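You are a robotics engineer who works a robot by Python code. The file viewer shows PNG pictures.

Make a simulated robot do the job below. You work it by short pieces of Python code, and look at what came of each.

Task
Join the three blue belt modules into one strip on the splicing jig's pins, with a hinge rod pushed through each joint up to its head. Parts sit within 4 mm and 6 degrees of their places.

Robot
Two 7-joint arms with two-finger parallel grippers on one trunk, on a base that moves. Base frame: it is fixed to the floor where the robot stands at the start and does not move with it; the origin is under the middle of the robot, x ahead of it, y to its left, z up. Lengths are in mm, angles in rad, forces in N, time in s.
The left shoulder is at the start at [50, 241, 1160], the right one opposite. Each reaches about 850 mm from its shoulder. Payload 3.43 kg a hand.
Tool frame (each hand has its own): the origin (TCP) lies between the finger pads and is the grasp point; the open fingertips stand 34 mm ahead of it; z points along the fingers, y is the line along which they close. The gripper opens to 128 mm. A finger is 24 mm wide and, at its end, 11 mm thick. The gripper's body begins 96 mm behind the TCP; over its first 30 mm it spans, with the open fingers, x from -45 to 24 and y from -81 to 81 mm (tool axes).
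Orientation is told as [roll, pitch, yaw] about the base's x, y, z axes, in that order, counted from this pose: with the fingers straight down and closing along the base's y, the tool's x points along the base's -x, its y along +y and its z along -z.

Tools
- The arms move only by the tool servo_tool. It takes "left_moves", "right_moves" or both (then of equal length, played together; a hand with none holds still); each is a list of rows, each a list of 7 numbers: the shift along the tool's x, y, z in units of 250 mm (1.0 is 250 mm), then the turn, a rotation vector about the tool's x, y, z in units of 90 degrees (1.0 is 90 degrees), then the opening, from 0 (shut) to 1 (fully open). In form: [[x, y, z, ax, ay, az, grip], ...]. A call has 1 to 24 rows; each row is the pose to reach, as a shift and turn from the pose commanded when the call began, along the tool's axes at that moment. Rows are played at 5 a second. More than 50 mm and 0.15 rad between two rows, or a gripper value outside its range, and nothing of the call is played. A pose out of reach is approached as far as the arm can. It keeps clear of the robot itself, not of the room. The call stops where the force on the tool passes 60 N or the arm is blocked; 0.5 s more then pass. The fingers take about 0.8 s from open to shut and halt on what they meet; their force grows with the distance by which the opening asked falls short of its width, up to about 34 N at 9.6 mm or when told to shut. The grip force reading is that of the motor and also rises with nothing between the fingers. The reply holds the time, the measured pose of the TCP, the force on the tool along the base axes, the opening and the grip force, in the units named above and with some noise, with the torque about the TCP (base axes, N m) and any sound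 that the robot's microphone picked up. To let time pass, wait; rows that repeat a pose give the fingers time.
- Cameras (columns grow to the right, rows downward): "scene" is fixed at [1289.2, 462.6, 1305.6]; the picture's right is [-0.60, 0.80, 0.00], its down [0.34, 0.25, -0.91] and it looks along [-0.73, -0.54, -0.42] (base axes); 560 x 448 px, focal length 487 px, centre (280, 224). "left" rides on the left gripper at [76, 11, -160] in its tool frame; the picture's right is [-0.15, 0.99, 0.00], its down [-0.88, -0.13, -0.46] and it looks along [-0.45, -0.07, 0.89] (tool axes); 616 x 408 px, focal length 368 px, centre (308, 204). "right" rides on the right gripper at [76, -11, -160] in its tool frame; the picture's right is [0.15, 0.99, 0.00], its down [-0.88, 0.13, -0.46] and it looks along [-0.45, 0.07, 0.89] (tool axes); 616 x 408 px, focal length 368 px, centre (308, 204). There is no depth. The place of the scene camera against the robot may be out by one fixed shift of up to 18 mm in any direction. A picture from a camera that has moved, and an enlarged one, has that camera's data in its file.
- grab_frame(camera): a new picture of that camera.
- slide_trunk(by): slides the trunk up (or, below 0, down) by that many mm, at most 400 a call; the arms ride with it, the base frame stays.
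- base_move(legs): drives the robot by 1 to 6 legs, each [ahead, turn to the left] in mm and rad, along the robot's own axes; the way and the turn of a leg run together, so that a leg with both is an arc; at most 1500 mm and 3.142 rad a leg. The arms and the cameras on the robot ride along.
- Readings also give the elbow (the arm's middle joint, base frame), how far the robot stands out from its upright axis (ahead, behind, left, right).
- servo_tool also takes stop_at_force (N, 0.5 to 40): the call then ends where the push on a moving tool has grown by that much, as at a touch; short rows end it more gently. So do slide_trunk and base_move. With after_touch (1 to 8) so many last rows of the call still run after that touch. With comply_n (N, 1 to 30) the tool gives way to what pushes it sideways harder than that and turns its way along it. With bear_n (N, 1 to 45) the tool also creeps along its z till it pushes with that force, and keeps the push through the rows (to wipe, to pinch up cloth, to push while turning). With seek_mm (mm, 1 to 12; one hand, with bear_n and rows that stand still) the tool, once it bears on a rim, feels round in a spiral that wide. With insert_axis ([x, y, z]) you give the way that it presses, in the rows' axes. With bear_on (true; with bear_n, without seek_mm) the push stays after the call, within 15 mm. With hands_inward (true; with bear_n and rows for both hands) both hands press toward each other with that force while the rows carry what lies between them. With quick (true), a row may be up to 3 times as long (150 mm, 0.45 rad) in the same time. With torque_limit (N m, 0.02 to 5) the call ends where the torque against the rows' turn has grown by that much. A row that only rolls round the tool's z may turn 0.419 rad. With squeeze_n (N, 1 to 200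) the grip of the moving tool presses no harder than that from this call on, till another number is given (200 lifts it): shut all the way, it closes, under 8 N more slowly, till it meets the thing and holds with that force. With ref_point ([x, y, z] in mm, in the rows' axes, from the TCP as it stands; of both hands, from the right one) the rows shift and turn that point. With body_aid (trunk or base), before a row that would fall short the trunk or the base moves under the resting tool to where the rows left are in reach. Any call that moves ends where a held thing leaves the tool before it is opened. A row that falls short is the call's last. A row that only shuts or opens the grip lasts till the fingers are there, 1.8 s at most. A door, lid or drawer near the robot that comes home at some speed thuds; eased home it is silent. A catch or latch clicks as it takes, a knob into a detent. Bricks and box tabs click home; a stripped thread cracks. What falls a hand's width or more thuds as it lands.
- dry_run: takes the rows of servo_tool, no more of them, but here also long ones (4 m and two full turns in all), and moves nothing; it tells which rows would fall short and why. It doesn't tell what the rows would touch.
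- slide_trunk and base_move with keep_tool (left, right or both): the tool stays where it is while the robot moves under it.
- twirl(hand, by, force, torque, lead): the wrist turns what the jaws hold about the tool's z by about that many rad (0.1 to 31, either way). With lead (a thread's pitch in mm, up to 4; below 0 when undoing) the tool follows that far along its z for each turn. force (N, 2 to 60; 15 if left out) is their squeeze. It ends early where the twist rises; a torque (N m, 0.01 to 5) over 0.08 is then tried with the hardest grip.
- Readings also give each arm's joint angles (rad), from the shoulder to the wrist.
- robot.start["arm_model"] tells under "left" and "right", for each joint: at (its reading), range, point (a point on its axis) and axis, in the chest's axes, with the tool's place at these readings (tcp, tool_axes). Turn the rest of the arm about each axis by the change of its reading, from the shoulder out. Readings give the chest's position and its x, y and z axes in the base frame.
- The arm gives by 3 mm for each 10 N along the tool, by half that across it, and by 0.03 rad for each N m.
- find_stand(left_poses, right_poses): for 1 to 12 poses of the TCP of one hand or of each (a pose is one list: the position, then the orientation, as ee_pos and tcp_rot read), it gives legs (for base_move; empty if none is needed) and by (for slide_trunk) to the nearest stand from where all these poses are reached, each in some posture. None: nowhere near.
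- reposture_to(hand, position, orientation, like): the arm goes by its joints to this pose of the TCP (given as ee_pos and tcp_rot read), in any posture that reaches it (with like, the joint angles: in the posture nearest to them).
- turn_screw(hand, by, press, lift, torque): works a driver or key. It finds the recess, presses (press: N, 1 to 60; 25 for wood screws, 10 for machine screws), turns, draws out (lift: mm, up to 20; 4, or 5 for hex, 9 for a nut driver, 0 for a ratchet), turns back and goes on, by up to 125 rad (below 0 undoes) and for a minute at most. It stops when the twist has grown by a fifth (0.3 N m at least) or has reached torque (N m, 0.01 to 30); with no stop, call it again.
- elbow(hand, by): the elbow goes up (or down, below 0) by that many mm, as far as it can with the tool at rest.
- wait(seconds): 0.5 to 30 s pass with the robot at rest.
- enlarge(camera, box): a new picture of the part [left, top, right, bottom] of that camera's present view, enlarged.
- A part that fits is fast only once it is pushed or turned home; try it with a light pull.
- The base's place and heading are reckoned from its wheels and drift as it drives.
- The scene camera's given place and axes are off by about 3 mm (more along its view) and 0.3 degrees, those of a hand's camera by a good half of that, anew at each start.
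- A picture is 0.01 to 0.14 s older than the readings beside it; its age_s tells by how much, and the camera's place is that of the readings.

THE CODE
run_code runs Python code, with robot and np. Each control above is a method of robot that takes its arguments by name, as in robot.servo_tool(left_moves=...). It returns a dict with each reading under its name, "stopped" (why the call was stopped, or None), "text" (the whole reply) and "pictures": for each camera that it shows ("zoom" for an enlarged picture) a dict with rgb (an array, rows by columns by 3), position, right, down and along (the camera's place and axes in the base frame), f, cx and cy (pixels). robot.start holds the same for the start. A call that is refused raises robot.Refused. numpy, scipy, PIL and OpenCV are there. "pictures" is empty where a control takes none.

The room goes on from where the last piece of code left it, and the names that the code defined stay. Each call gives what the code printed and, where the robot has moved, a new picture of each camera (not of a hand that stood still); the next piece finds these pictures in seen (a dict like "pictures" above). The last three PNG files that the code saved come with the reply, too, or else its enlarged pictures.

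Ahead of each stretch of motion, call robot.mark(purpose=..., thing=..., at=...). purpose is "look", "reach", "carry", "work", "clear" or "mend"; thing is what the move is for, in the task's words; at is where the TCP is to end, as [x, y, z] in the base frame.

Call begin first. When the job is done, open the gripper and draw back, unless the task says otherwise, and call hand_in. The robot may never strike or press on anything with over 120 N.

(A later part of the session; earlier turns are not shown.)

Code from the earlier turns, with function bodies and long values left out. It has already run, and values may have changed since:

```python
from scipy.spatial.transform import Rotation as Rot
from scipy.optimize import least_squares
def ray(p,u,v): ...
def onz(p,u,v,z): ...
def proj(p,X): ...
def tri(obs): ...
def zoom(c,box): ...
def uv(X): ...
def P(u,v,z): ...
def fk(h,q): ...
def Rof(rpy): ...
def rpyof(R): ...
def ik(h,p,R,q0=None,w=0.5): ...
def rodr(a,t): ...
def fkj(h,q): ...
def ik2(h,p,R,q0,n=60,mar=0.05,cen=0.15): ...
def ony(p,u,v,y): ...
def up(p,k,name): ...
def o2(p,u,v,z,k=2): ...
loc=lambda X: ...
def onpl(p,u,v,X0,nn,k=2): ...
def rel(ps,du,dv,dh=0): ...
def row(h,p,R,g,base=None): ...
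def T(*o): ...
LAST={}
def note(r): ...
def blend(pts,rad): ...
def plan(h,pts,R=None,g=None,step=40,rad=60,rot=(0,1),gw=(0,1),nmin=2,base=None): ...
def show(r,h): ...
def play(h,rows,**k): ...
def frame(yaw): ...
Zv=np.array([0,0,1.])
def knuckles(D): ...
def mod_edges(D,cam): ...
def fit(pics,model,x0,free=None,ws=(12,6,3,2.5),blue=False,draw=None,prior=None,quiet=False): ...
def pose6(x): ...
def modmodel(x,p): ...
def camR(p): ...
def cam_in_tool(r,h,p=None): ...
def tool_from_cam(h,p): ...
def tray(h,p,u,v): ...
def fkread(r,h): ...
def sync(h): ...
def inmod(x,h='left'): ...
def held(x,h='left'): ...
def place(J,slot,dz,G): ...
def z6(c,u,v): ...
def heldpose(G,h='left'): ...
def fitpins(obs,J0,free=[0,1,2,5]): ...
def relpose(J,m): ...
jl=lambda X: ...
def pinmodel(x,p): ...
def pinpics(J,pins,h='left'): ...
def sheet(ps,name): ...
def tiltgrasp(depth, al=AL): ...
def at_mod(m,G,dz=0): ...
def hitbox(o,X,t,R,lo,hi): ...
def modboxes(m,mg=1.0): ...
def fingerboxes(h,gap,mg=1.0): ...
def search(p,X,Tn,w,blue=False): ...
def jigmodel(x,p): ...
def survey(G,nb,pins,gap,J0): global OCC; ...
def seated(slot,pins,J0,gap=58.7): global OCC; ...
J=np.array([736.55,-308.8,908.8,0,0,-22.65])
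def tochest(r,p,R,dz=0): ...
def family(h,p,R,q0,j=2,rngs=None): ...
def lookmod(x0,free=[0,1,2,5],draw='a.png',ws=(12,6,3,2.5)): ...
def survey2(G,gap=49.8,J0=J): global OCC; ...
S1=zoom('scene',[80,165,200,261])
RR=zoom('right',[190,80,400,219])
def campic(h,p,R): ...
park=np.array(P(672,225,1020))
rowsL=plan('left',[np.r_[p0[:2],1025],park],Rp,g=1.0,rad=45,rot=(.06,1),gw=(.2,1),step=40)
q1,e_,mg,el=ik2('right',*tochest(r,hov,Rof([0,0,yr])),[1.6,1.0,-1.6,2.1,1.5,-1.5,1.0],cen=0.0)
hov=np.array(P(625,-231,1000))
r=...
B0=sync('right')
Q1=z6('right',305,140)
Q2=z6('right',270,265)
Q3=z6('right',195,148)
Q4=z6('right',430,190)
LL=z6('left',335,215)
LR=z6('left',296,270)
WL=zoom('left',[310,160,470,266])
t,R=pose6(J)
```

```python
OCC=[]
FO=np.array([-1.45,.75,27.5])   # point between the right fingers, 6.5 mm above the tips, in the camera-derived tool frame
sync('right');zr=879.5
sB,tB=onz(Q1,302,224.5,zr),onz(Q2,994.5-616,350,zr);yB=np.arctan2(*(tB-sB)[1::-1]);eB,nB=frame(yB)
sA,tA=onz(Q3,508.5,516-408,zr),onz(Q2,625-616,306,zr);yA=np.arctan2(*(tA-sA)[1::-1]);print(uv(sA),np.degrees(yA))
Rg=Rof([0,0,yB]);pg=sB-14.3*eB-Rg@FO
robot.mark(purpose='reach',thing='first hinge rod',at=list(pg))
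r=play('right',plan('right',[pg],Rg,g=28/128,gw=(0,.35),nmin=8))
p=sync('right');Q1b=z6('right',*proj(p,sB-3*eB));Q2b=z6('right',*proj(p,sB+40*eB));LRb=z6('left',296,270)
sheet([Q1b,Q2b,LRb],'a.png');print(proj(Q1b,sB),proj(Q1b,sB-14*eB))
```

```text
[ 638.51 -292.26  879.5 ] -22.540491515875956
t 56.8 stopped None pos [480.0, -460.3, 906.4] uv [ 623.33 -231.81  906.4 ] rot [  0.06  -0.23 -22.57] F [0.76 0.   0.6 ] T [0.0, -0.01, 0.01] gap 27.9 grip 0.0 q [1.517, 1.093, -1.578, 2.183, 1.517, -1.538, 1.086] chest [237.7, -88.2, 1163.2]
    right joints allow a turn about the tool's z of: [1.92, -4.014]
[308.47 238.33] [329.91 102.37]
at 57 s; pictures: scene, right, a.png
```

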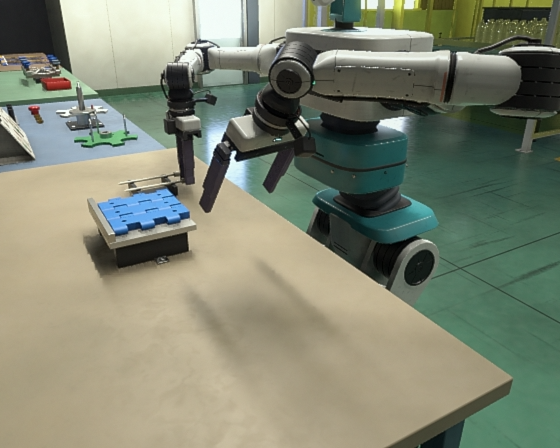

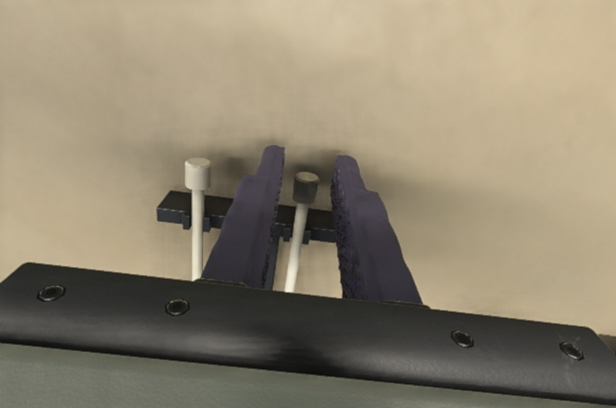

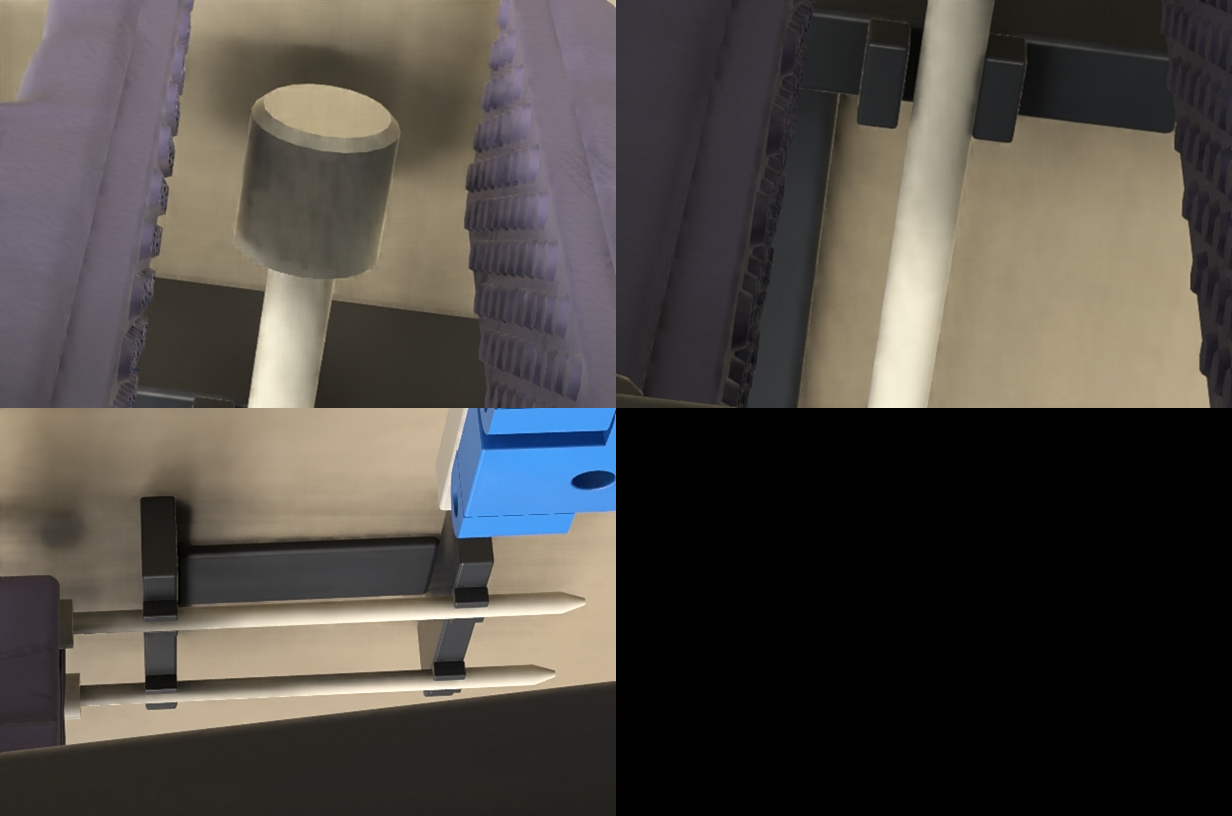

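```python
def headintool(p,l,rr):
    o,d1=tray('right',p,*l);o,d2=tray('right',p,*rr);d=(d1+d2);d/=np.linalg.norm(d)
    return o+d*7/np.sin(np.arccos(d1@d2)/2),o+d*(27.5-o[2])/d[2]
a=headintool(Q1b,(235,236),(380,258));print(a,a[1]-FO)
b=headintool(Q1b,(251,110),(401,132));print(b)
if abs((a[1]-FO)[1])<1.3:
    r=play('right',[[0,0,0,0,0,0,0]])
    p=sync('right');Q1c=z6('right',305,195);Q2c=z6('right',295,258);LRc=z6('left',296,270)
    sheet([Q1c,Q2c,LRc],'a.png')
```

```text
(array([-17.11,   0.46,  28.93]), array([-16.4 ,   0.38,  27.5 ])) [-14.95  -0.37   0.  ]
(array([-3.57,  0.26, 28.08]), array([-3.33,  0.22, 27.5 ]))
t 57.5 stopped None pos [480.0, -460.4, 906.4] uv [ 623.37 -231.9   906.4 ] rot [  0.06  -0.23 -22.57] F [ 0.46  0.2  -0.2 ] T [0.01, 0.0, 0.03] gap 12.5 grip 33.4 q [1.517, 1.093, -1.578, 2.183, 1.517, -1.538, 1.086] chest [237.8, -88.2, 1163.2]
    left_mean force: [0.04, 0.06, 0.15]
    right_mean force: [-0.17, 0.28, -0.09]
    right joints allow a turn about the tool's z of: [1.92, -4.014]
at 58 s; pictures: scene, right, a.png
```

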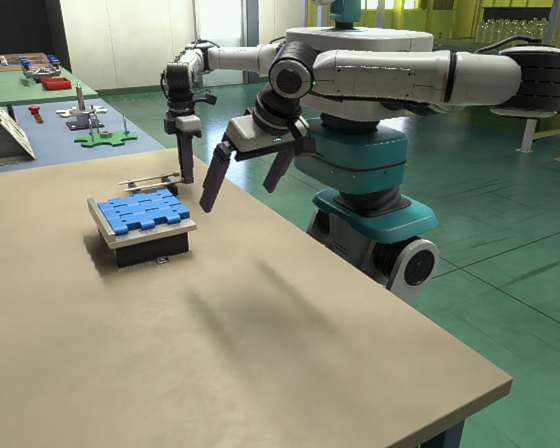

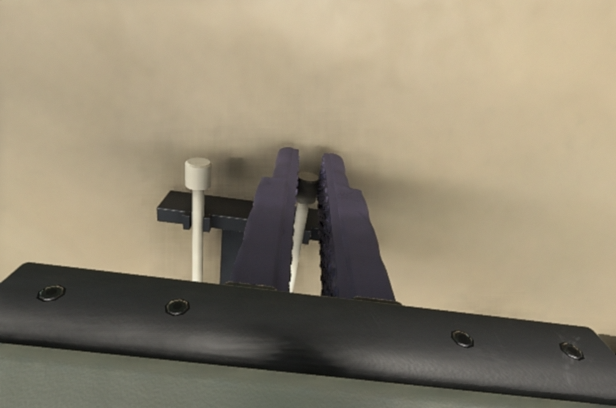

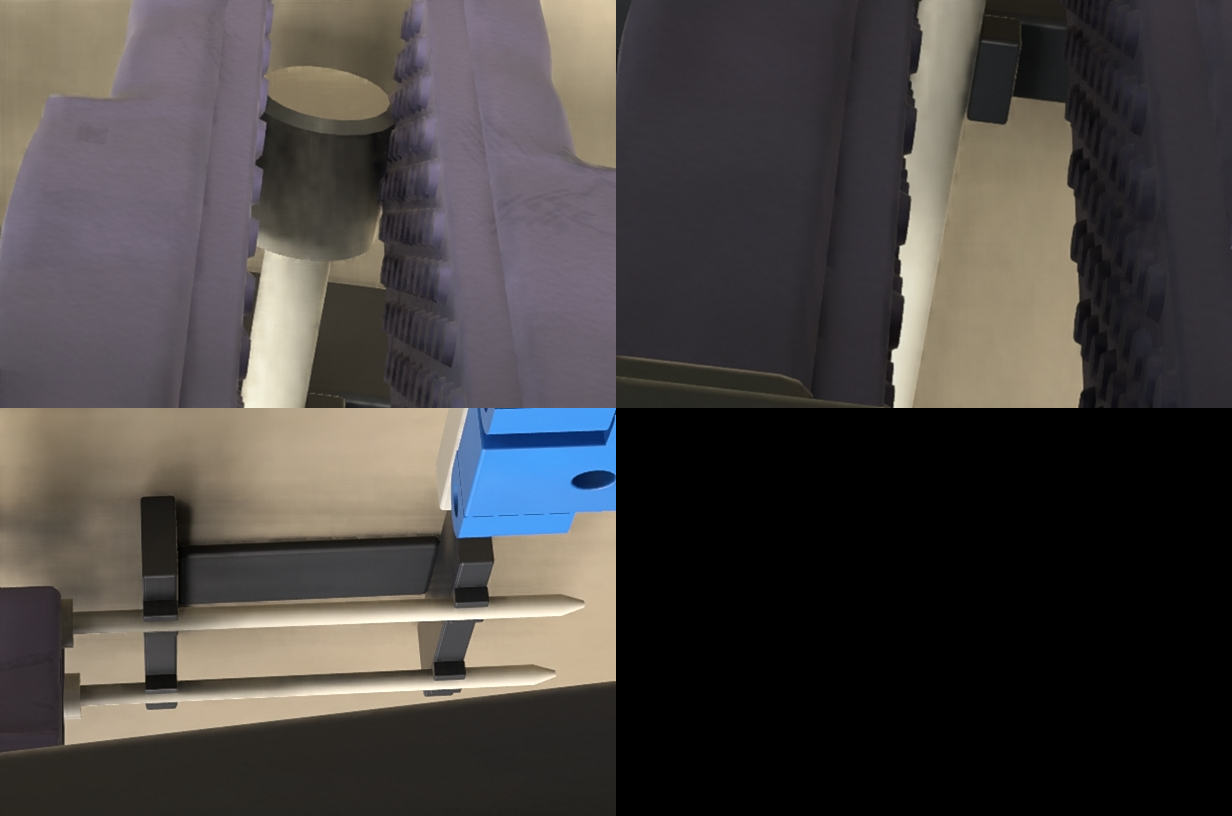

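```python
def rodgrip(sh,yaw):
    p,Rt=LAST['right'];return np.array(sh,float),Rot.from_euler('z',yaw).as_matrix().T@Rt
def rodpose(side,tip_e,RG,dn=-0.6):
    t,R=pose6(J);Rt=R@RG[1];return t+R@[tip_e-148,side*25.4+dn,8]-Rt@RG[0],Rt
sync('right');RG=rodgrip([-16.7,.75,28.0],yB)
pt,Rt=rodpose(-1,-75.7-12,RG);p0=LAST['right'][0];print(uv(pt),np.degrees(rpyof(Rt)))
ej,nj=frame(np.radians(J[5]))
rows=plan('right',[p0+Zv*45,pt-nj*105+Zv*8,pt],Rt,rad=45,step=36)
def tips(rows):
    p0,R0=LAST['right']
    for a in rows: print(uv(p0+R0@(np.array(a[:3])*250+RG[0]+[-148,0,0])),end=' ')
    print()
tips(rows)
d=robot.dry_run(right_moves=rows+[row('right',*rodpose(-1,72.3,RG),0,LAST['right'])]);print(len(rows),d['text'])
if 'every row' in d['text']:
    robot.mark(purpose='carry',thing='first hinge rod',at=list(pt))
    r=play('right',rows)
    def rodpics(side):
        sync('right');p,Rt=LAST['right'];sh=p+Rt@RG[0];tip=sh+148*Rt@RG[1].T[:,0]
        pL=sync('left');a=proj(pL,tip);La=z6('left',a[0]+15,a[1]);Lb=z6('left',*proj(pL,sh))
        Sa=zoom('scene',[135,165,228,239]);return La,Lb,Sa
    La,Lb,Sa=rodpics(-1);up(La,2,'a.png');up(Lb,2,'b.png');up(Sa,2,'c.png')
```

```text
[546.49 -20.92 944.75] [  0.06  -0.18 -22.79]
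[ 787.45 -230.35  889.54] [ 784.46 -226.06  906.64] [ 773.67 -210.61  921.15] [ 757.14 -186.93  924.31] [ 738.66 -160.45  924.7 ] [ 722.63 -131.29  924.56] [ 713.93 -100.3   923.3 ] [711.95 -71.28 921.3 ] [711.64 -47.04 919.46] [711.4  -29.05 918.09] [711.26 -18.19 917.26] 
11 every row is in reach
t 60.2 stopped None pos [491.8, -233.9, 944.9] uv [544.24 -19.35 944.9 ] rot [  0.06  -0.23 -22.57] F [-0.48 -0.65 -0.1 ] T [0.0, -0.02, 0.0] gap 12.4 grip 34.6 q [1.628, 0.361, -1.545, 2.187, 1.637, -1.576, 1.82] chest [238.7, -87.3, 1160.3]
    right joints allow a turn about the tool's z of: [1.222, -4.712]
at 60 s; pictures: scene, right, a.png, b.png, c.png
```

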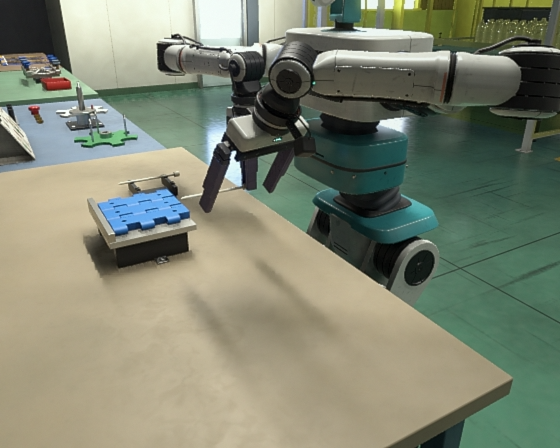

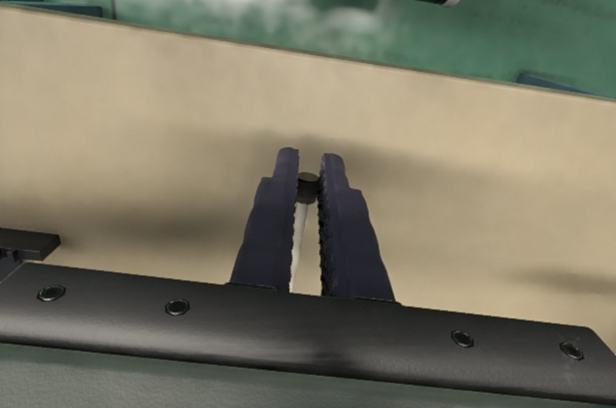

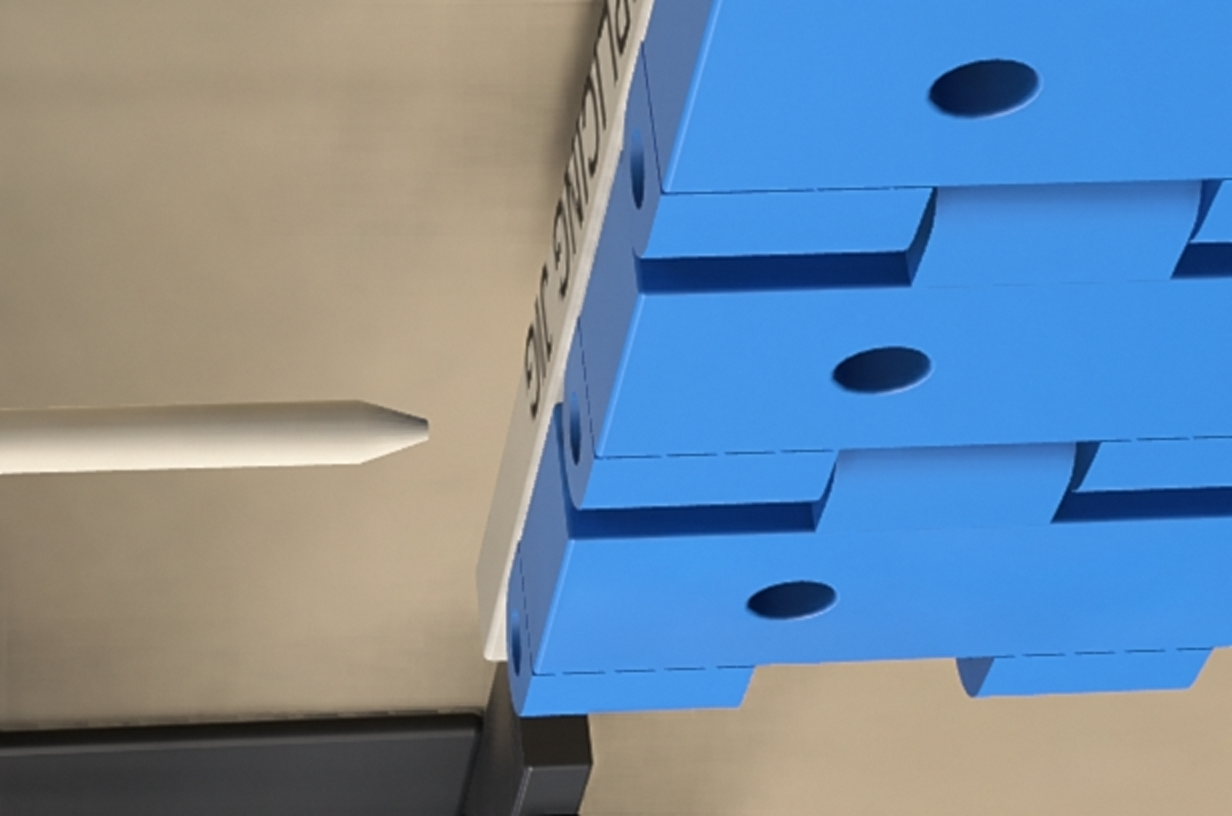

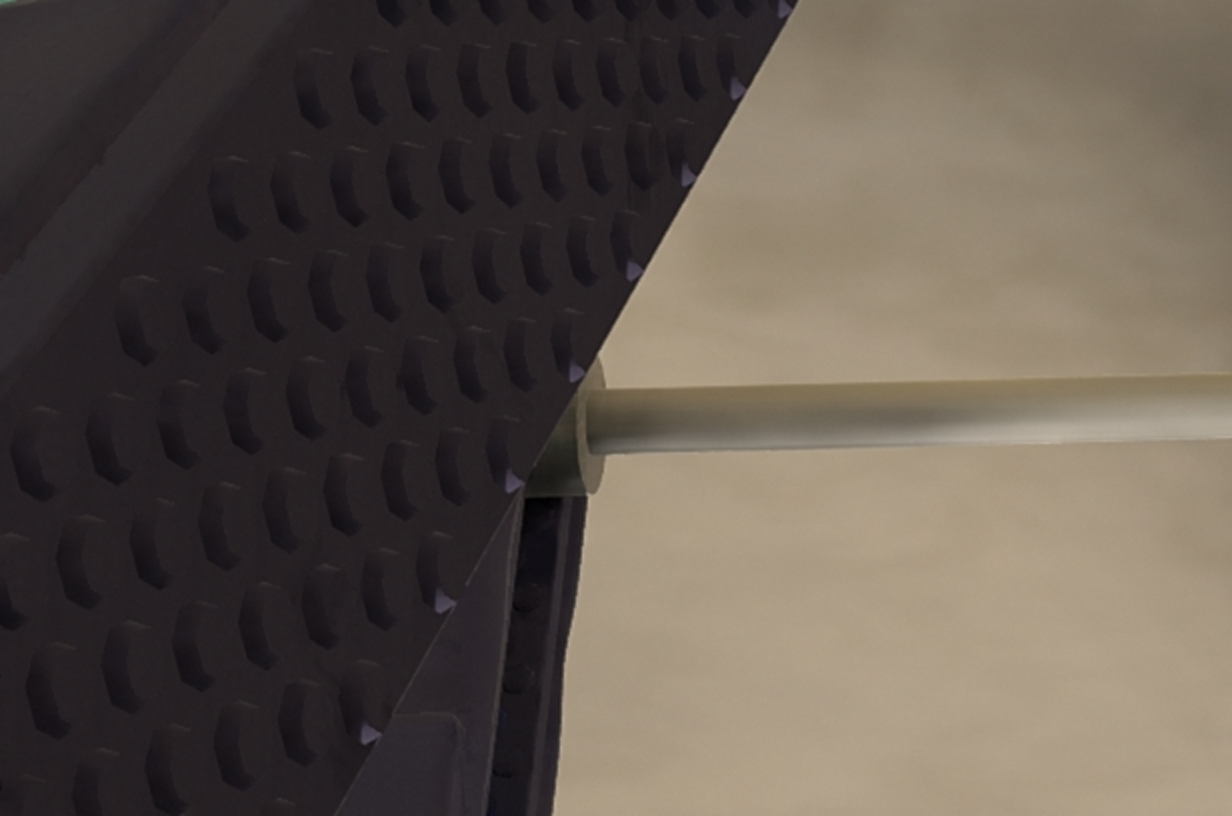

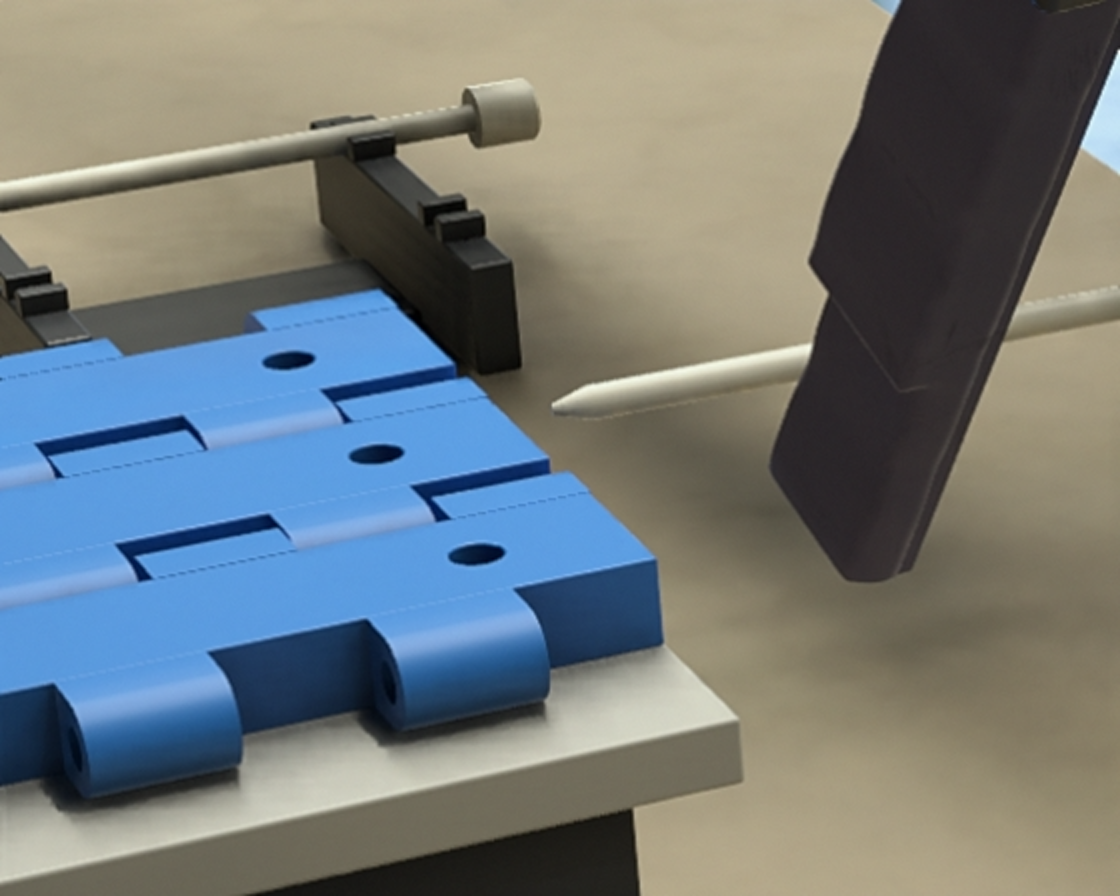

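```python
FE=dict(h1=(-50.05,50.3,16),h0=(-49.85,-.65,16),hm=(-50.15,-51.45,16),c0=(-75.55,15.7,16),cm=(-75.85,-35.05,16),s0=(-75.55,-17.05,16),s1=(-75.75,33.95,16),b0=(-75.55,-26.05,8),b1=(-75.75,24.95,8),f1=(49.95,50.1,16),f0=(50.15,-.5,16),fm=(49.85,-51.45,16))
def reg(obs):
    def f(x):
        t,R=pose6(x);return np.r_[np.concatenate([proj(p,t+R@FE[k])-(np.array(q)+.5)/2 for p,k,q in obs]),(x[3:5])*1.0]
    s=least_squares(f,J);print(s.x,'res',s.fun);return s.x
JL=reg([(La,'h1',(985,88)),(La,'h0',(882,370)),(La,'hm',(792,600)),(La,'c0',(641,294)),(La,'cm',(572,540)),(La,'s0',(598,458)),(La,'s1',(665,193)),(La,'b0',(575,430)),(La,'b1',(638,169))])
JS=reg([(Sa,'h1',(477,554)),(Sa,'h0',(377,453)),(Sa,'hm',(289,359)),(Sa,'c0',(549,459)),(Sa,'cm',(456,366)),(Sa,'s0',(487,396)),(Sa,'s1',(587,490)),(S1,'f1',(410,522)),(S1,'f0',(349,437)),(S1,'fm',(295,358))])
def injig(p,Jc):
    t,R=pose6(Jc);q={k:p[k] for k in ('f','cx','cy','rgb')};q['position']=R.T@(p['position']-t)
    for k in ('right','down','along'): q[k]=R.T@p[k]
    return q
h2=lambda u,v:((u+.5)/2,(v+.5)/2)
tip,e_=tri([(injig(La,JL),*h2(428,430)),(injig(Sa,JS),*h2(554,408))]);print('tip',tip,e_)
o,d=ray(injig(Lb,JL),*h2(593,423))
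for L in (147.5,148,148.5):
    s=least_squares(lambda k:np.linalg.norm(o+k*d-tip)-L,[440.]);print(L,o+s.x*d)
print('shoulder on bore line',o+d*(-26-o[1])/d[1])
t,R=pose6(J);p,Rt=LAST['right'];sh=p+Rt@RG[0];print('kin',R.T@(sh-t),R.T@(sh+148*Rt@RG[1].T[:,0]-t))
Sb=zoom('scene',[180,160,273,234]);up(Sb,2,'a.png')
Q1d=z6('right',305,195);Q2d=z6('right',295,258);sheet([Q1d,Q2d],'b.png')
```

```text
[ 734.75 -313.09  906.59   -0.58    0.33  -22.74] res [-0.24 -0.31 -0.24 -0.13  0.52 -0.11 -0.55  0.38 -0.43  0.11 -1.04  0.3
 -0.07  0.27  0.57 -0.41  1.48 -0.12 -0.58  0.33]
[ 722.49 -308.    904.75   -0.01   -0.28  -23.19] res [-0.97 -0.04 -0.42  0.31 -0.64  0.84  0.84 -1.   -0.19 -1.04  0.23  0.15
  0.72  0.97 -0.04 -0.18  0.23 -0.03  0.35 -0.03 -0.01 -0.28]
tip [-90.53 -26.24   7.53] [np.float64(0.1508972779889932), np.float64(0.15089727798899238)]
147.5 [-236.39   -6.09   16.19]
148 [-237.65  -11.29   13.46]
148.5 [-238.55  -14.97   11.53]
shoulder on bore line [-241.23  -26.      5.75]
kin [-237.6   -25.14    7.39] [-89.6  -24.79   7.36]
at 60 s; pictures: a.png, b.png
```

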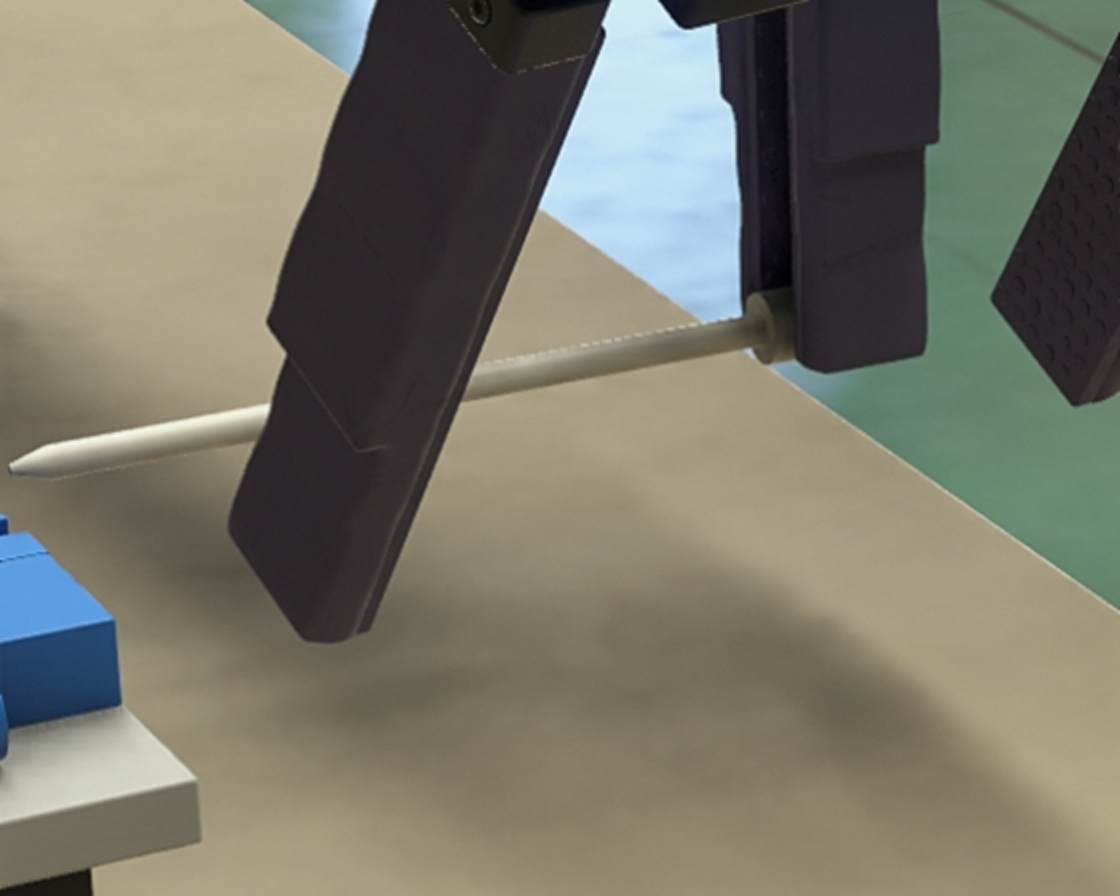

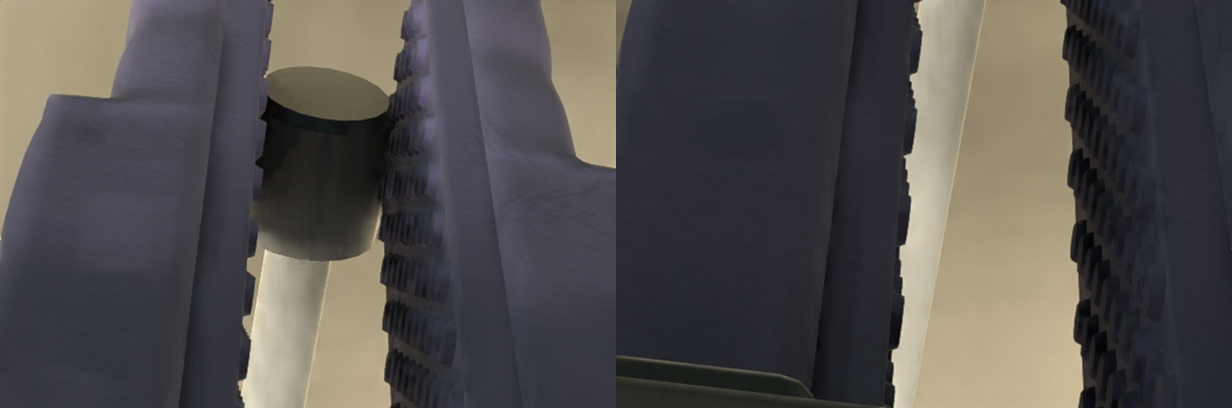

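```python
sync('right');p0,R0_=LAST['right'];cor=0.15*nj+0.5*Zv
robot.mark(purpose='work',thing='first hinge rod',at=list(p0+163*ej))
ds=[6,11,14,17,20,24]+list(np.linspace(30,152,18))
rows=[row('right',p0+cor+d*ej,R0_,0,LAST['right']) for d in ds]
r=play('right',rows,stop_at_force=10)
La=z6('left',318,222);Sa2=zoom('scene',[135,165,228,239]);up(La,2,'a.png');up(Sa2,2,'b.png')
```

```text
t 67.0 stopped None pos [633.3, -294.4, 946.4] uv [698.13 -18.67 946.4 ] rot [  0.06  -0.23 -22.57] F [ 0.37 -0.6   0.3 ] T [-0.02, 0.05, 0.02] gap 12.4 grip 34.0 q [1.607, 0.326, -1.557, 1.648, 1.604, -1.592, 1.314] chest [237.7, -87.9, 1162.6]
    right joints allow a turn about the tool's z of: [1.745, -4.189]
at 67 s; pictures: scene, right, a.png, b.png
```

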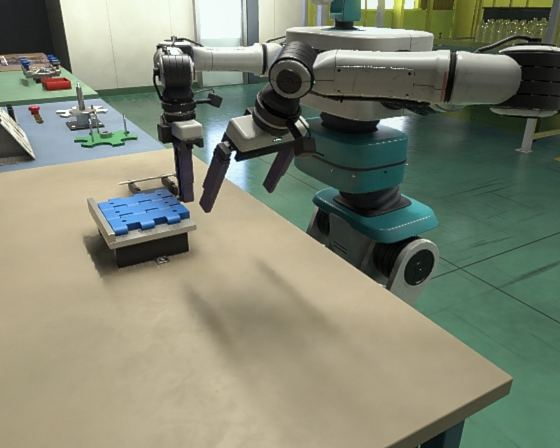

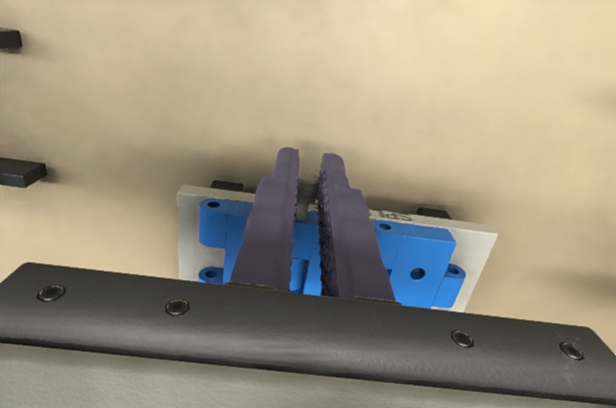

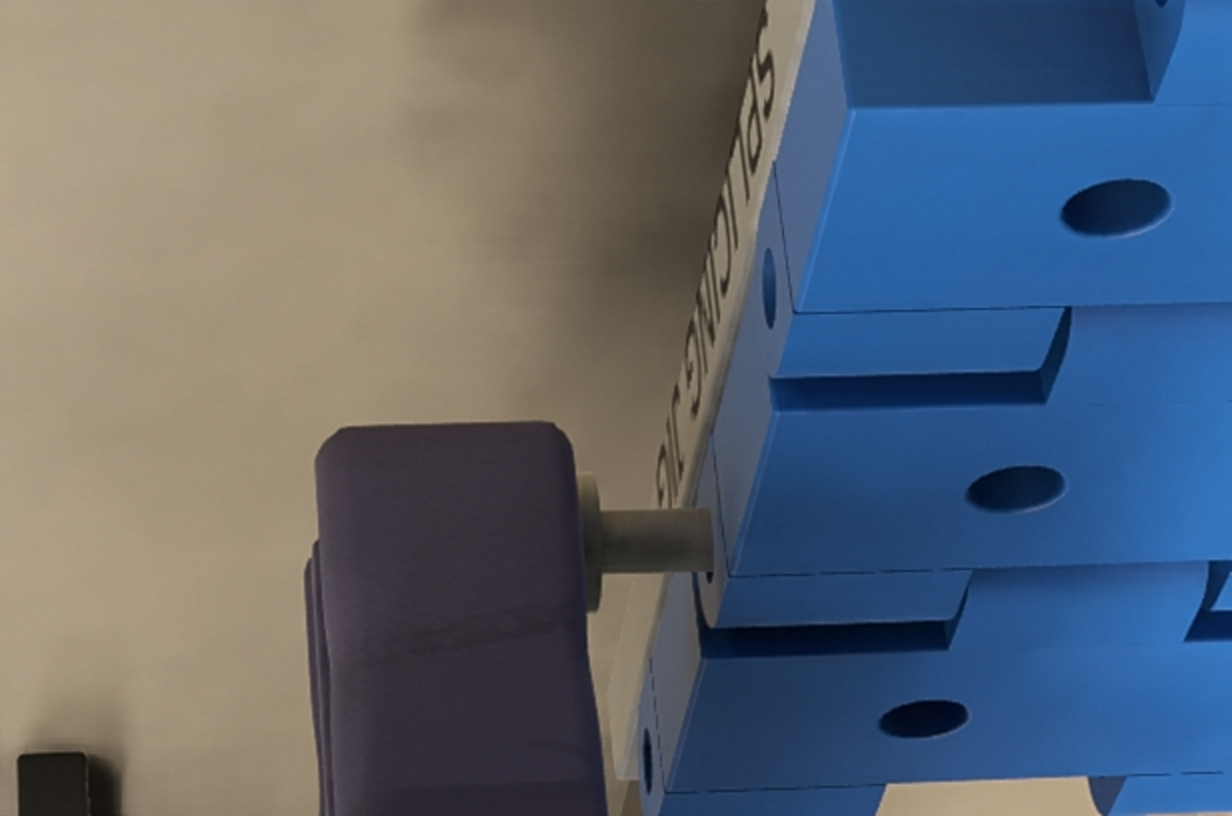

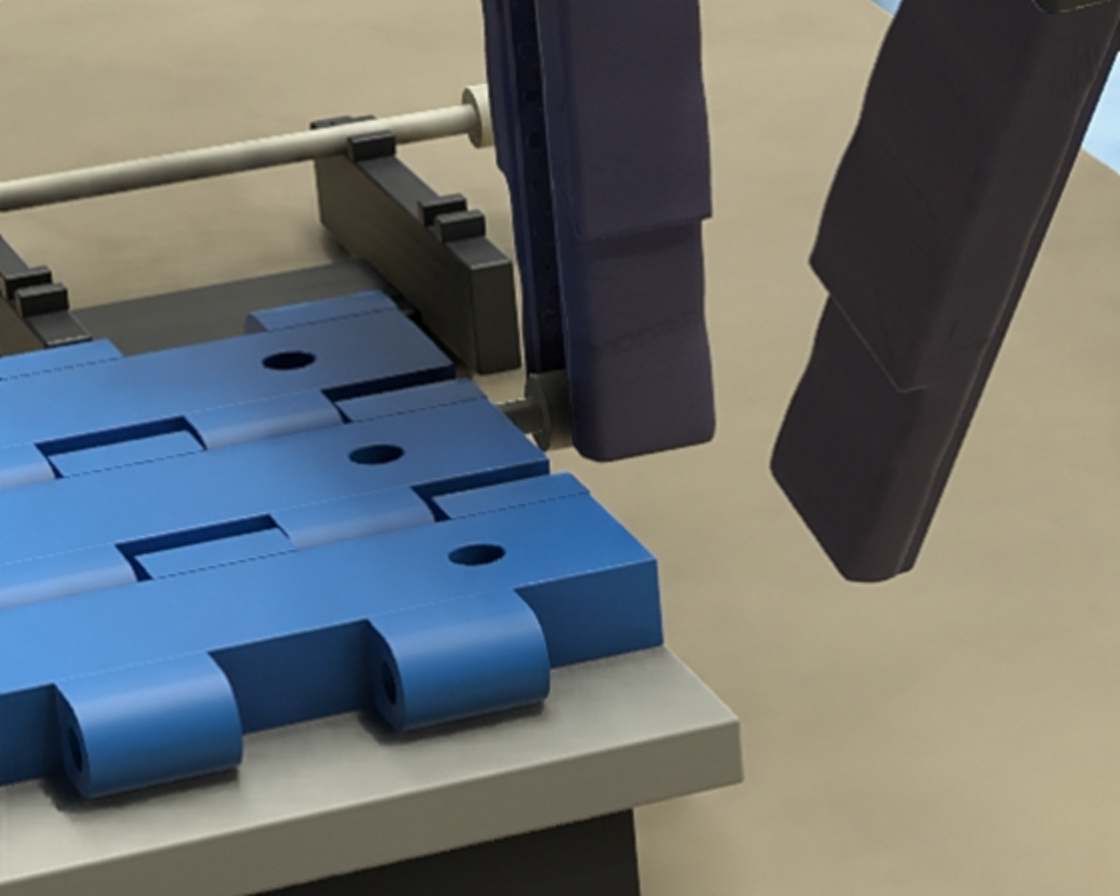

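```python
sync('right');p0,R0_=LAST['right']
ds=[2.5,5,7,8.5]+list(np.arange(9.5,15.6,.6))
rows=[row('right',p0+d*ej,R0_,0,LAST['right']) for d in ds]
r=play('right',rows,stop_at_force=15)
La=z6('left',318,222);Qh=z6('right',305,195);up(La,2,'a.png');up(Qh,2,'b.png')
```

```text
t 70.3 stopped None pos [643.9, -299.3, 946.7] uv [709.81 -18.96 946.7 ] rot [ -0.17   0.46 -22.46] F [-10.62  -1.65   1.2 ] T [0.01, 0.2, -0.04] gap 12.4 grip 33.7 q [1.604, 0.309, -1.553, 1.581, 1.611, -1.6, 1.265] chest [236.9, -88.0, 1162.9]
    right joints allow a turn about the tool's z of: [1.745, -4.189]
at 70 s; pictures: scene, right, a.png, b.png
```

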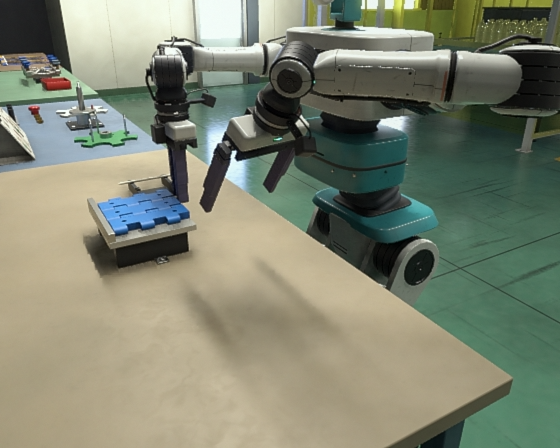

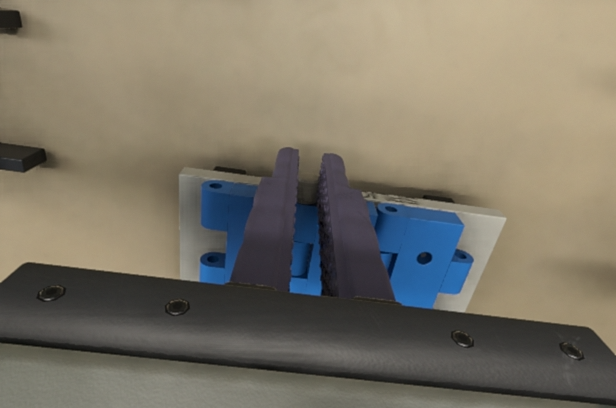

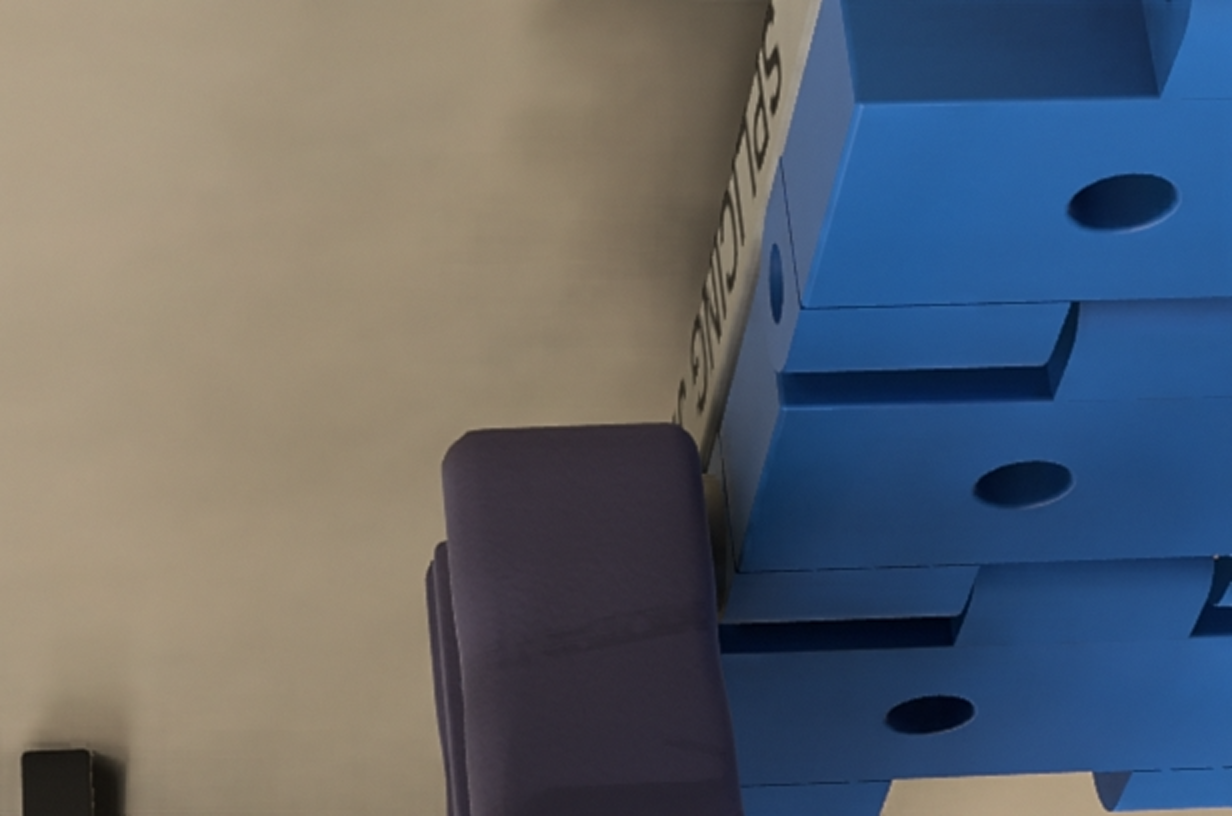

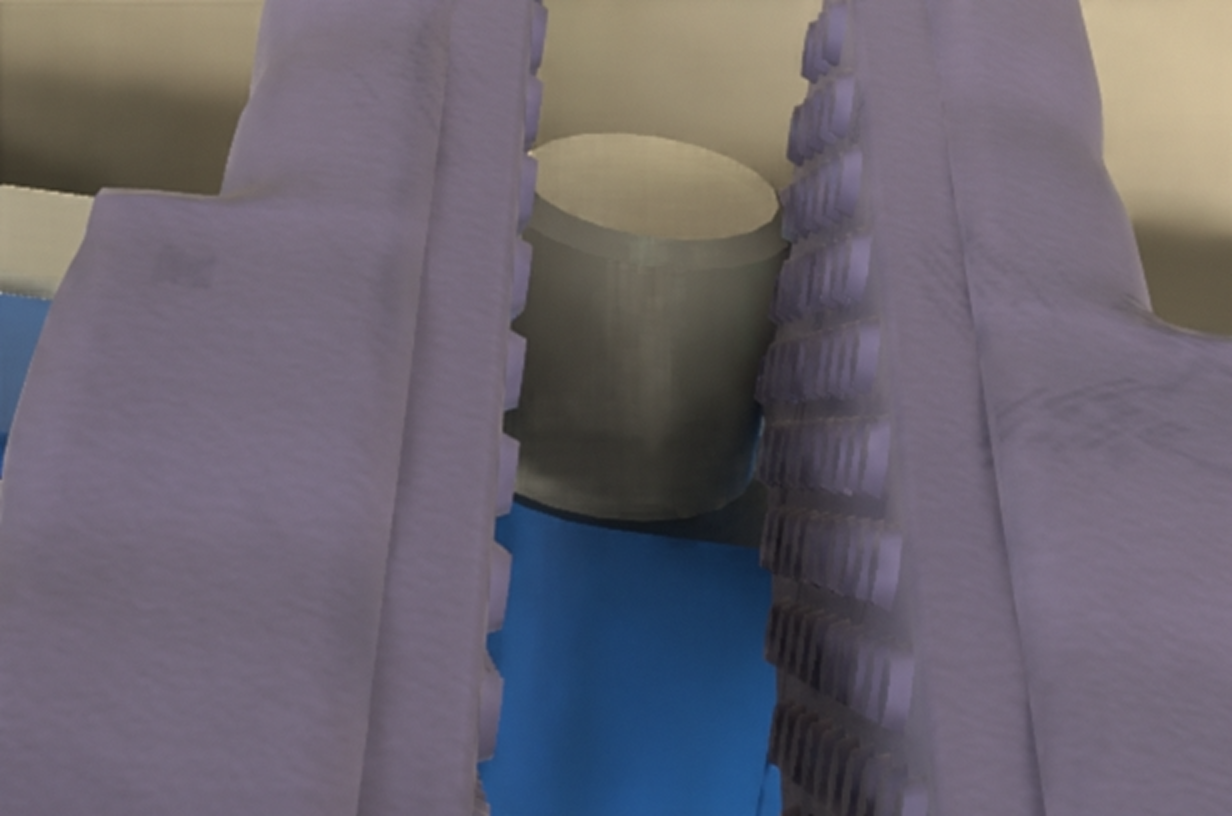

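```python
sync('right');p0,R0_=LAST['right']
robot.mark(purpose='clear',thing='first hinge rod',at=list(p0-3*ej))
r=play('right',[row('right',p0-3*ej,R0_,28/128,LAST['right'])])
pr=sync('right');Qh=z6('right',305,195);Qj=zoom('right',[170,130,510,355]);sheet([Qh,Qj],'b.png')
if r['right_finger_gap']>22:
    eA,nA=frame(yA);Rg=Rof([0,0,yA]);pg=sA-14.5*eA-Rg@FO;p0=LAST['right'][0]
    robot.mark(purpose='reach',thing='second hinge rod',at=list(pg))
    rows=plan('right',[p0-40*ej+Zv*25,np.r_[pg[:2],965],pg+Zv*22],Rg,rad=35,step=40)
    d=robot.dry_run(right_moves=rows);print(len(rows),d['text'])
    if 'every row' in d['text']:
        r=play('right',rows)
        p=sync('right');Q1b=z6('right',*proj(p,sA-3*eA));Q2b=z6('right',*proj(p,sA+55*eA));La=z6('left',318,222);Sx=zoom('left',[300,170,453,271])
        sheet([Q1b,Q2b,La,Sx],'a.png');print(proj(Q1b,sA),proj(Q1b,sA-14*eA))
```

```text
t 71.2 stopped None pos [644.2, -298.0, 946.4] uv [709.57 -17.65 946.4 ] rot [  0.17  -0.23 -22.46] F [-0.25 -0.43 -0.5 ] T [-0.03, -0.03, 0.03] gap 28.3 grip 0.0 q [1.604, 0.314, -1.553, 1.593, 1.6, -1.595, 1.274] chest [237.9, -87.6, 1164.1]
    right joints allow a turn about the tool's z of: [1.745, -4.189]
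12 every row is in reach
t 74.0 stopped None pos [454.9, -513.0, 927.9] uv [ 621.22 -290.15  927.9 ] rot [  0.17  -0.23 -22.46] F [ 0.76 -0.76  0.3 ] T [0.02, -0.02, 0.02] gap 28.3 grip 0.0 q [1.525, 1.267, -1.504, 2.166, 1.571, -1.593, 0.892] chest [238.0, -87.4, 1160.8]
    right joints allow a turn about the tool's z of: [2.094, -3.84]
[308.75 230.71] [327.99 105.34]
at 74 s; pictures: scene, right, b.png, a.png
```

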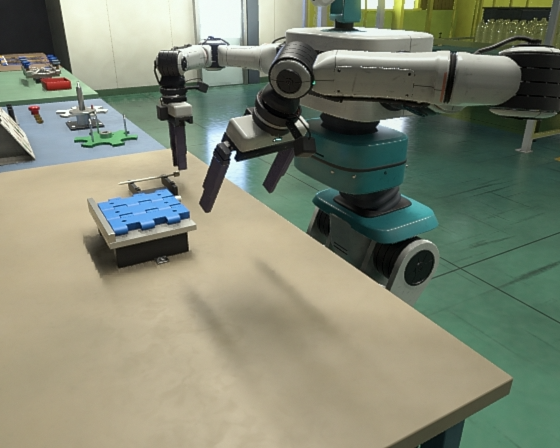

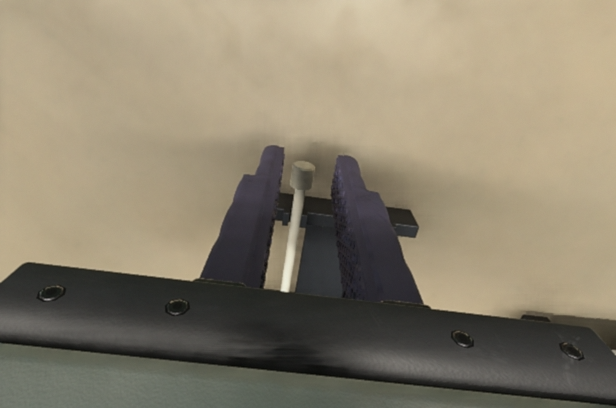

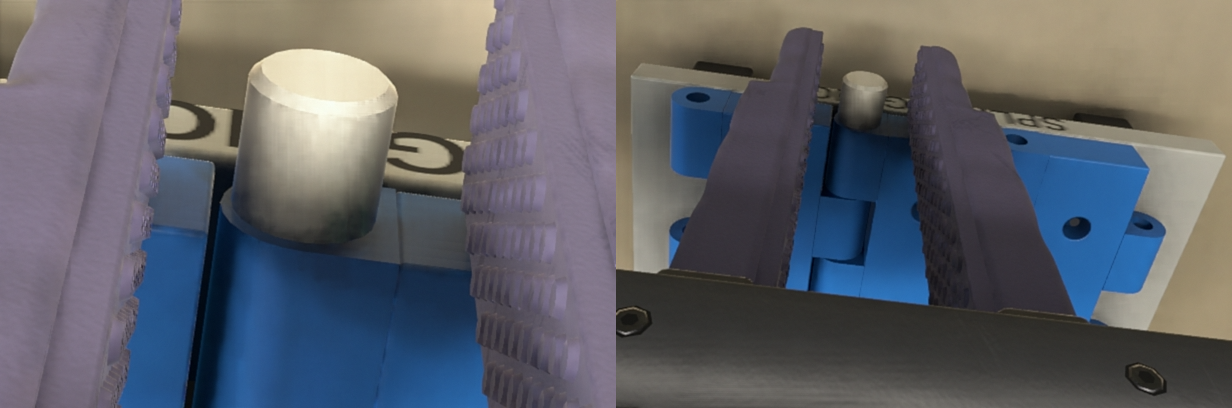

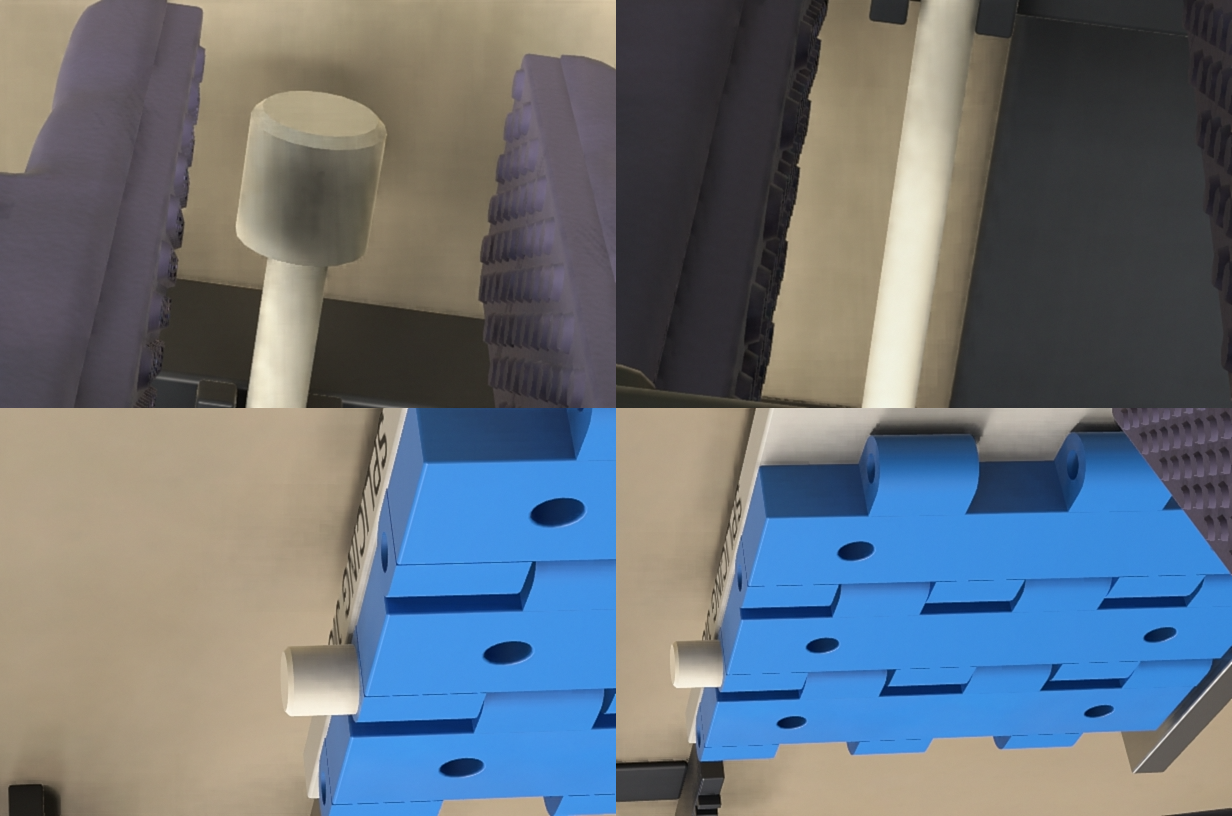

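```python
a=headintool(Q1b,(236,228),(367,246))[0];b=headintool(Q1b,(250,112),(387,131))[0];print(a,b)
sync('right');p0,R0_=LAST['right']
zt_=((a[2]+b[2])/2+(R0_.T@(sA-p0))[2])/2;o,d=tray('right',Q1b,301.5,237);shT=o+d*(zt_-o[2])/d[2];print(shT)
pg=p0+R0_@(shT-np.array([-16.5,.75,28.0]))
r=play('right',plan('right',[pg],None,step=10))
p=sync('right');Q1b=z6('right',305,195);LRb=z6('left',290,272);sheet([Q1b,LRb],'a.png')
```

```text
[-19.91  -1.29  53.56] [-5.14 -1.55 49.52]
[-18.51  -1.44  50.45]
t 75.1 stopped None pos [454.8, -517.3, 906.8] uv [ 622.84 -294.13  906.8 ] rot [  0.17  -0.23 -22.46] F [-0.44 -0.74  0.5 ] T [-0.01, 0.0, -0.03] gap 28.3 grip 0.0 q [1.517, 1.265, -1.574, 2.15, 1.525, -1.529, 0.878] chest [238.0, -87.4, 1160.7]
    right joints allow a turn about the tool's z of: [2.094, -3.84]
at 75 s; pictures: scene, right, a.png
```

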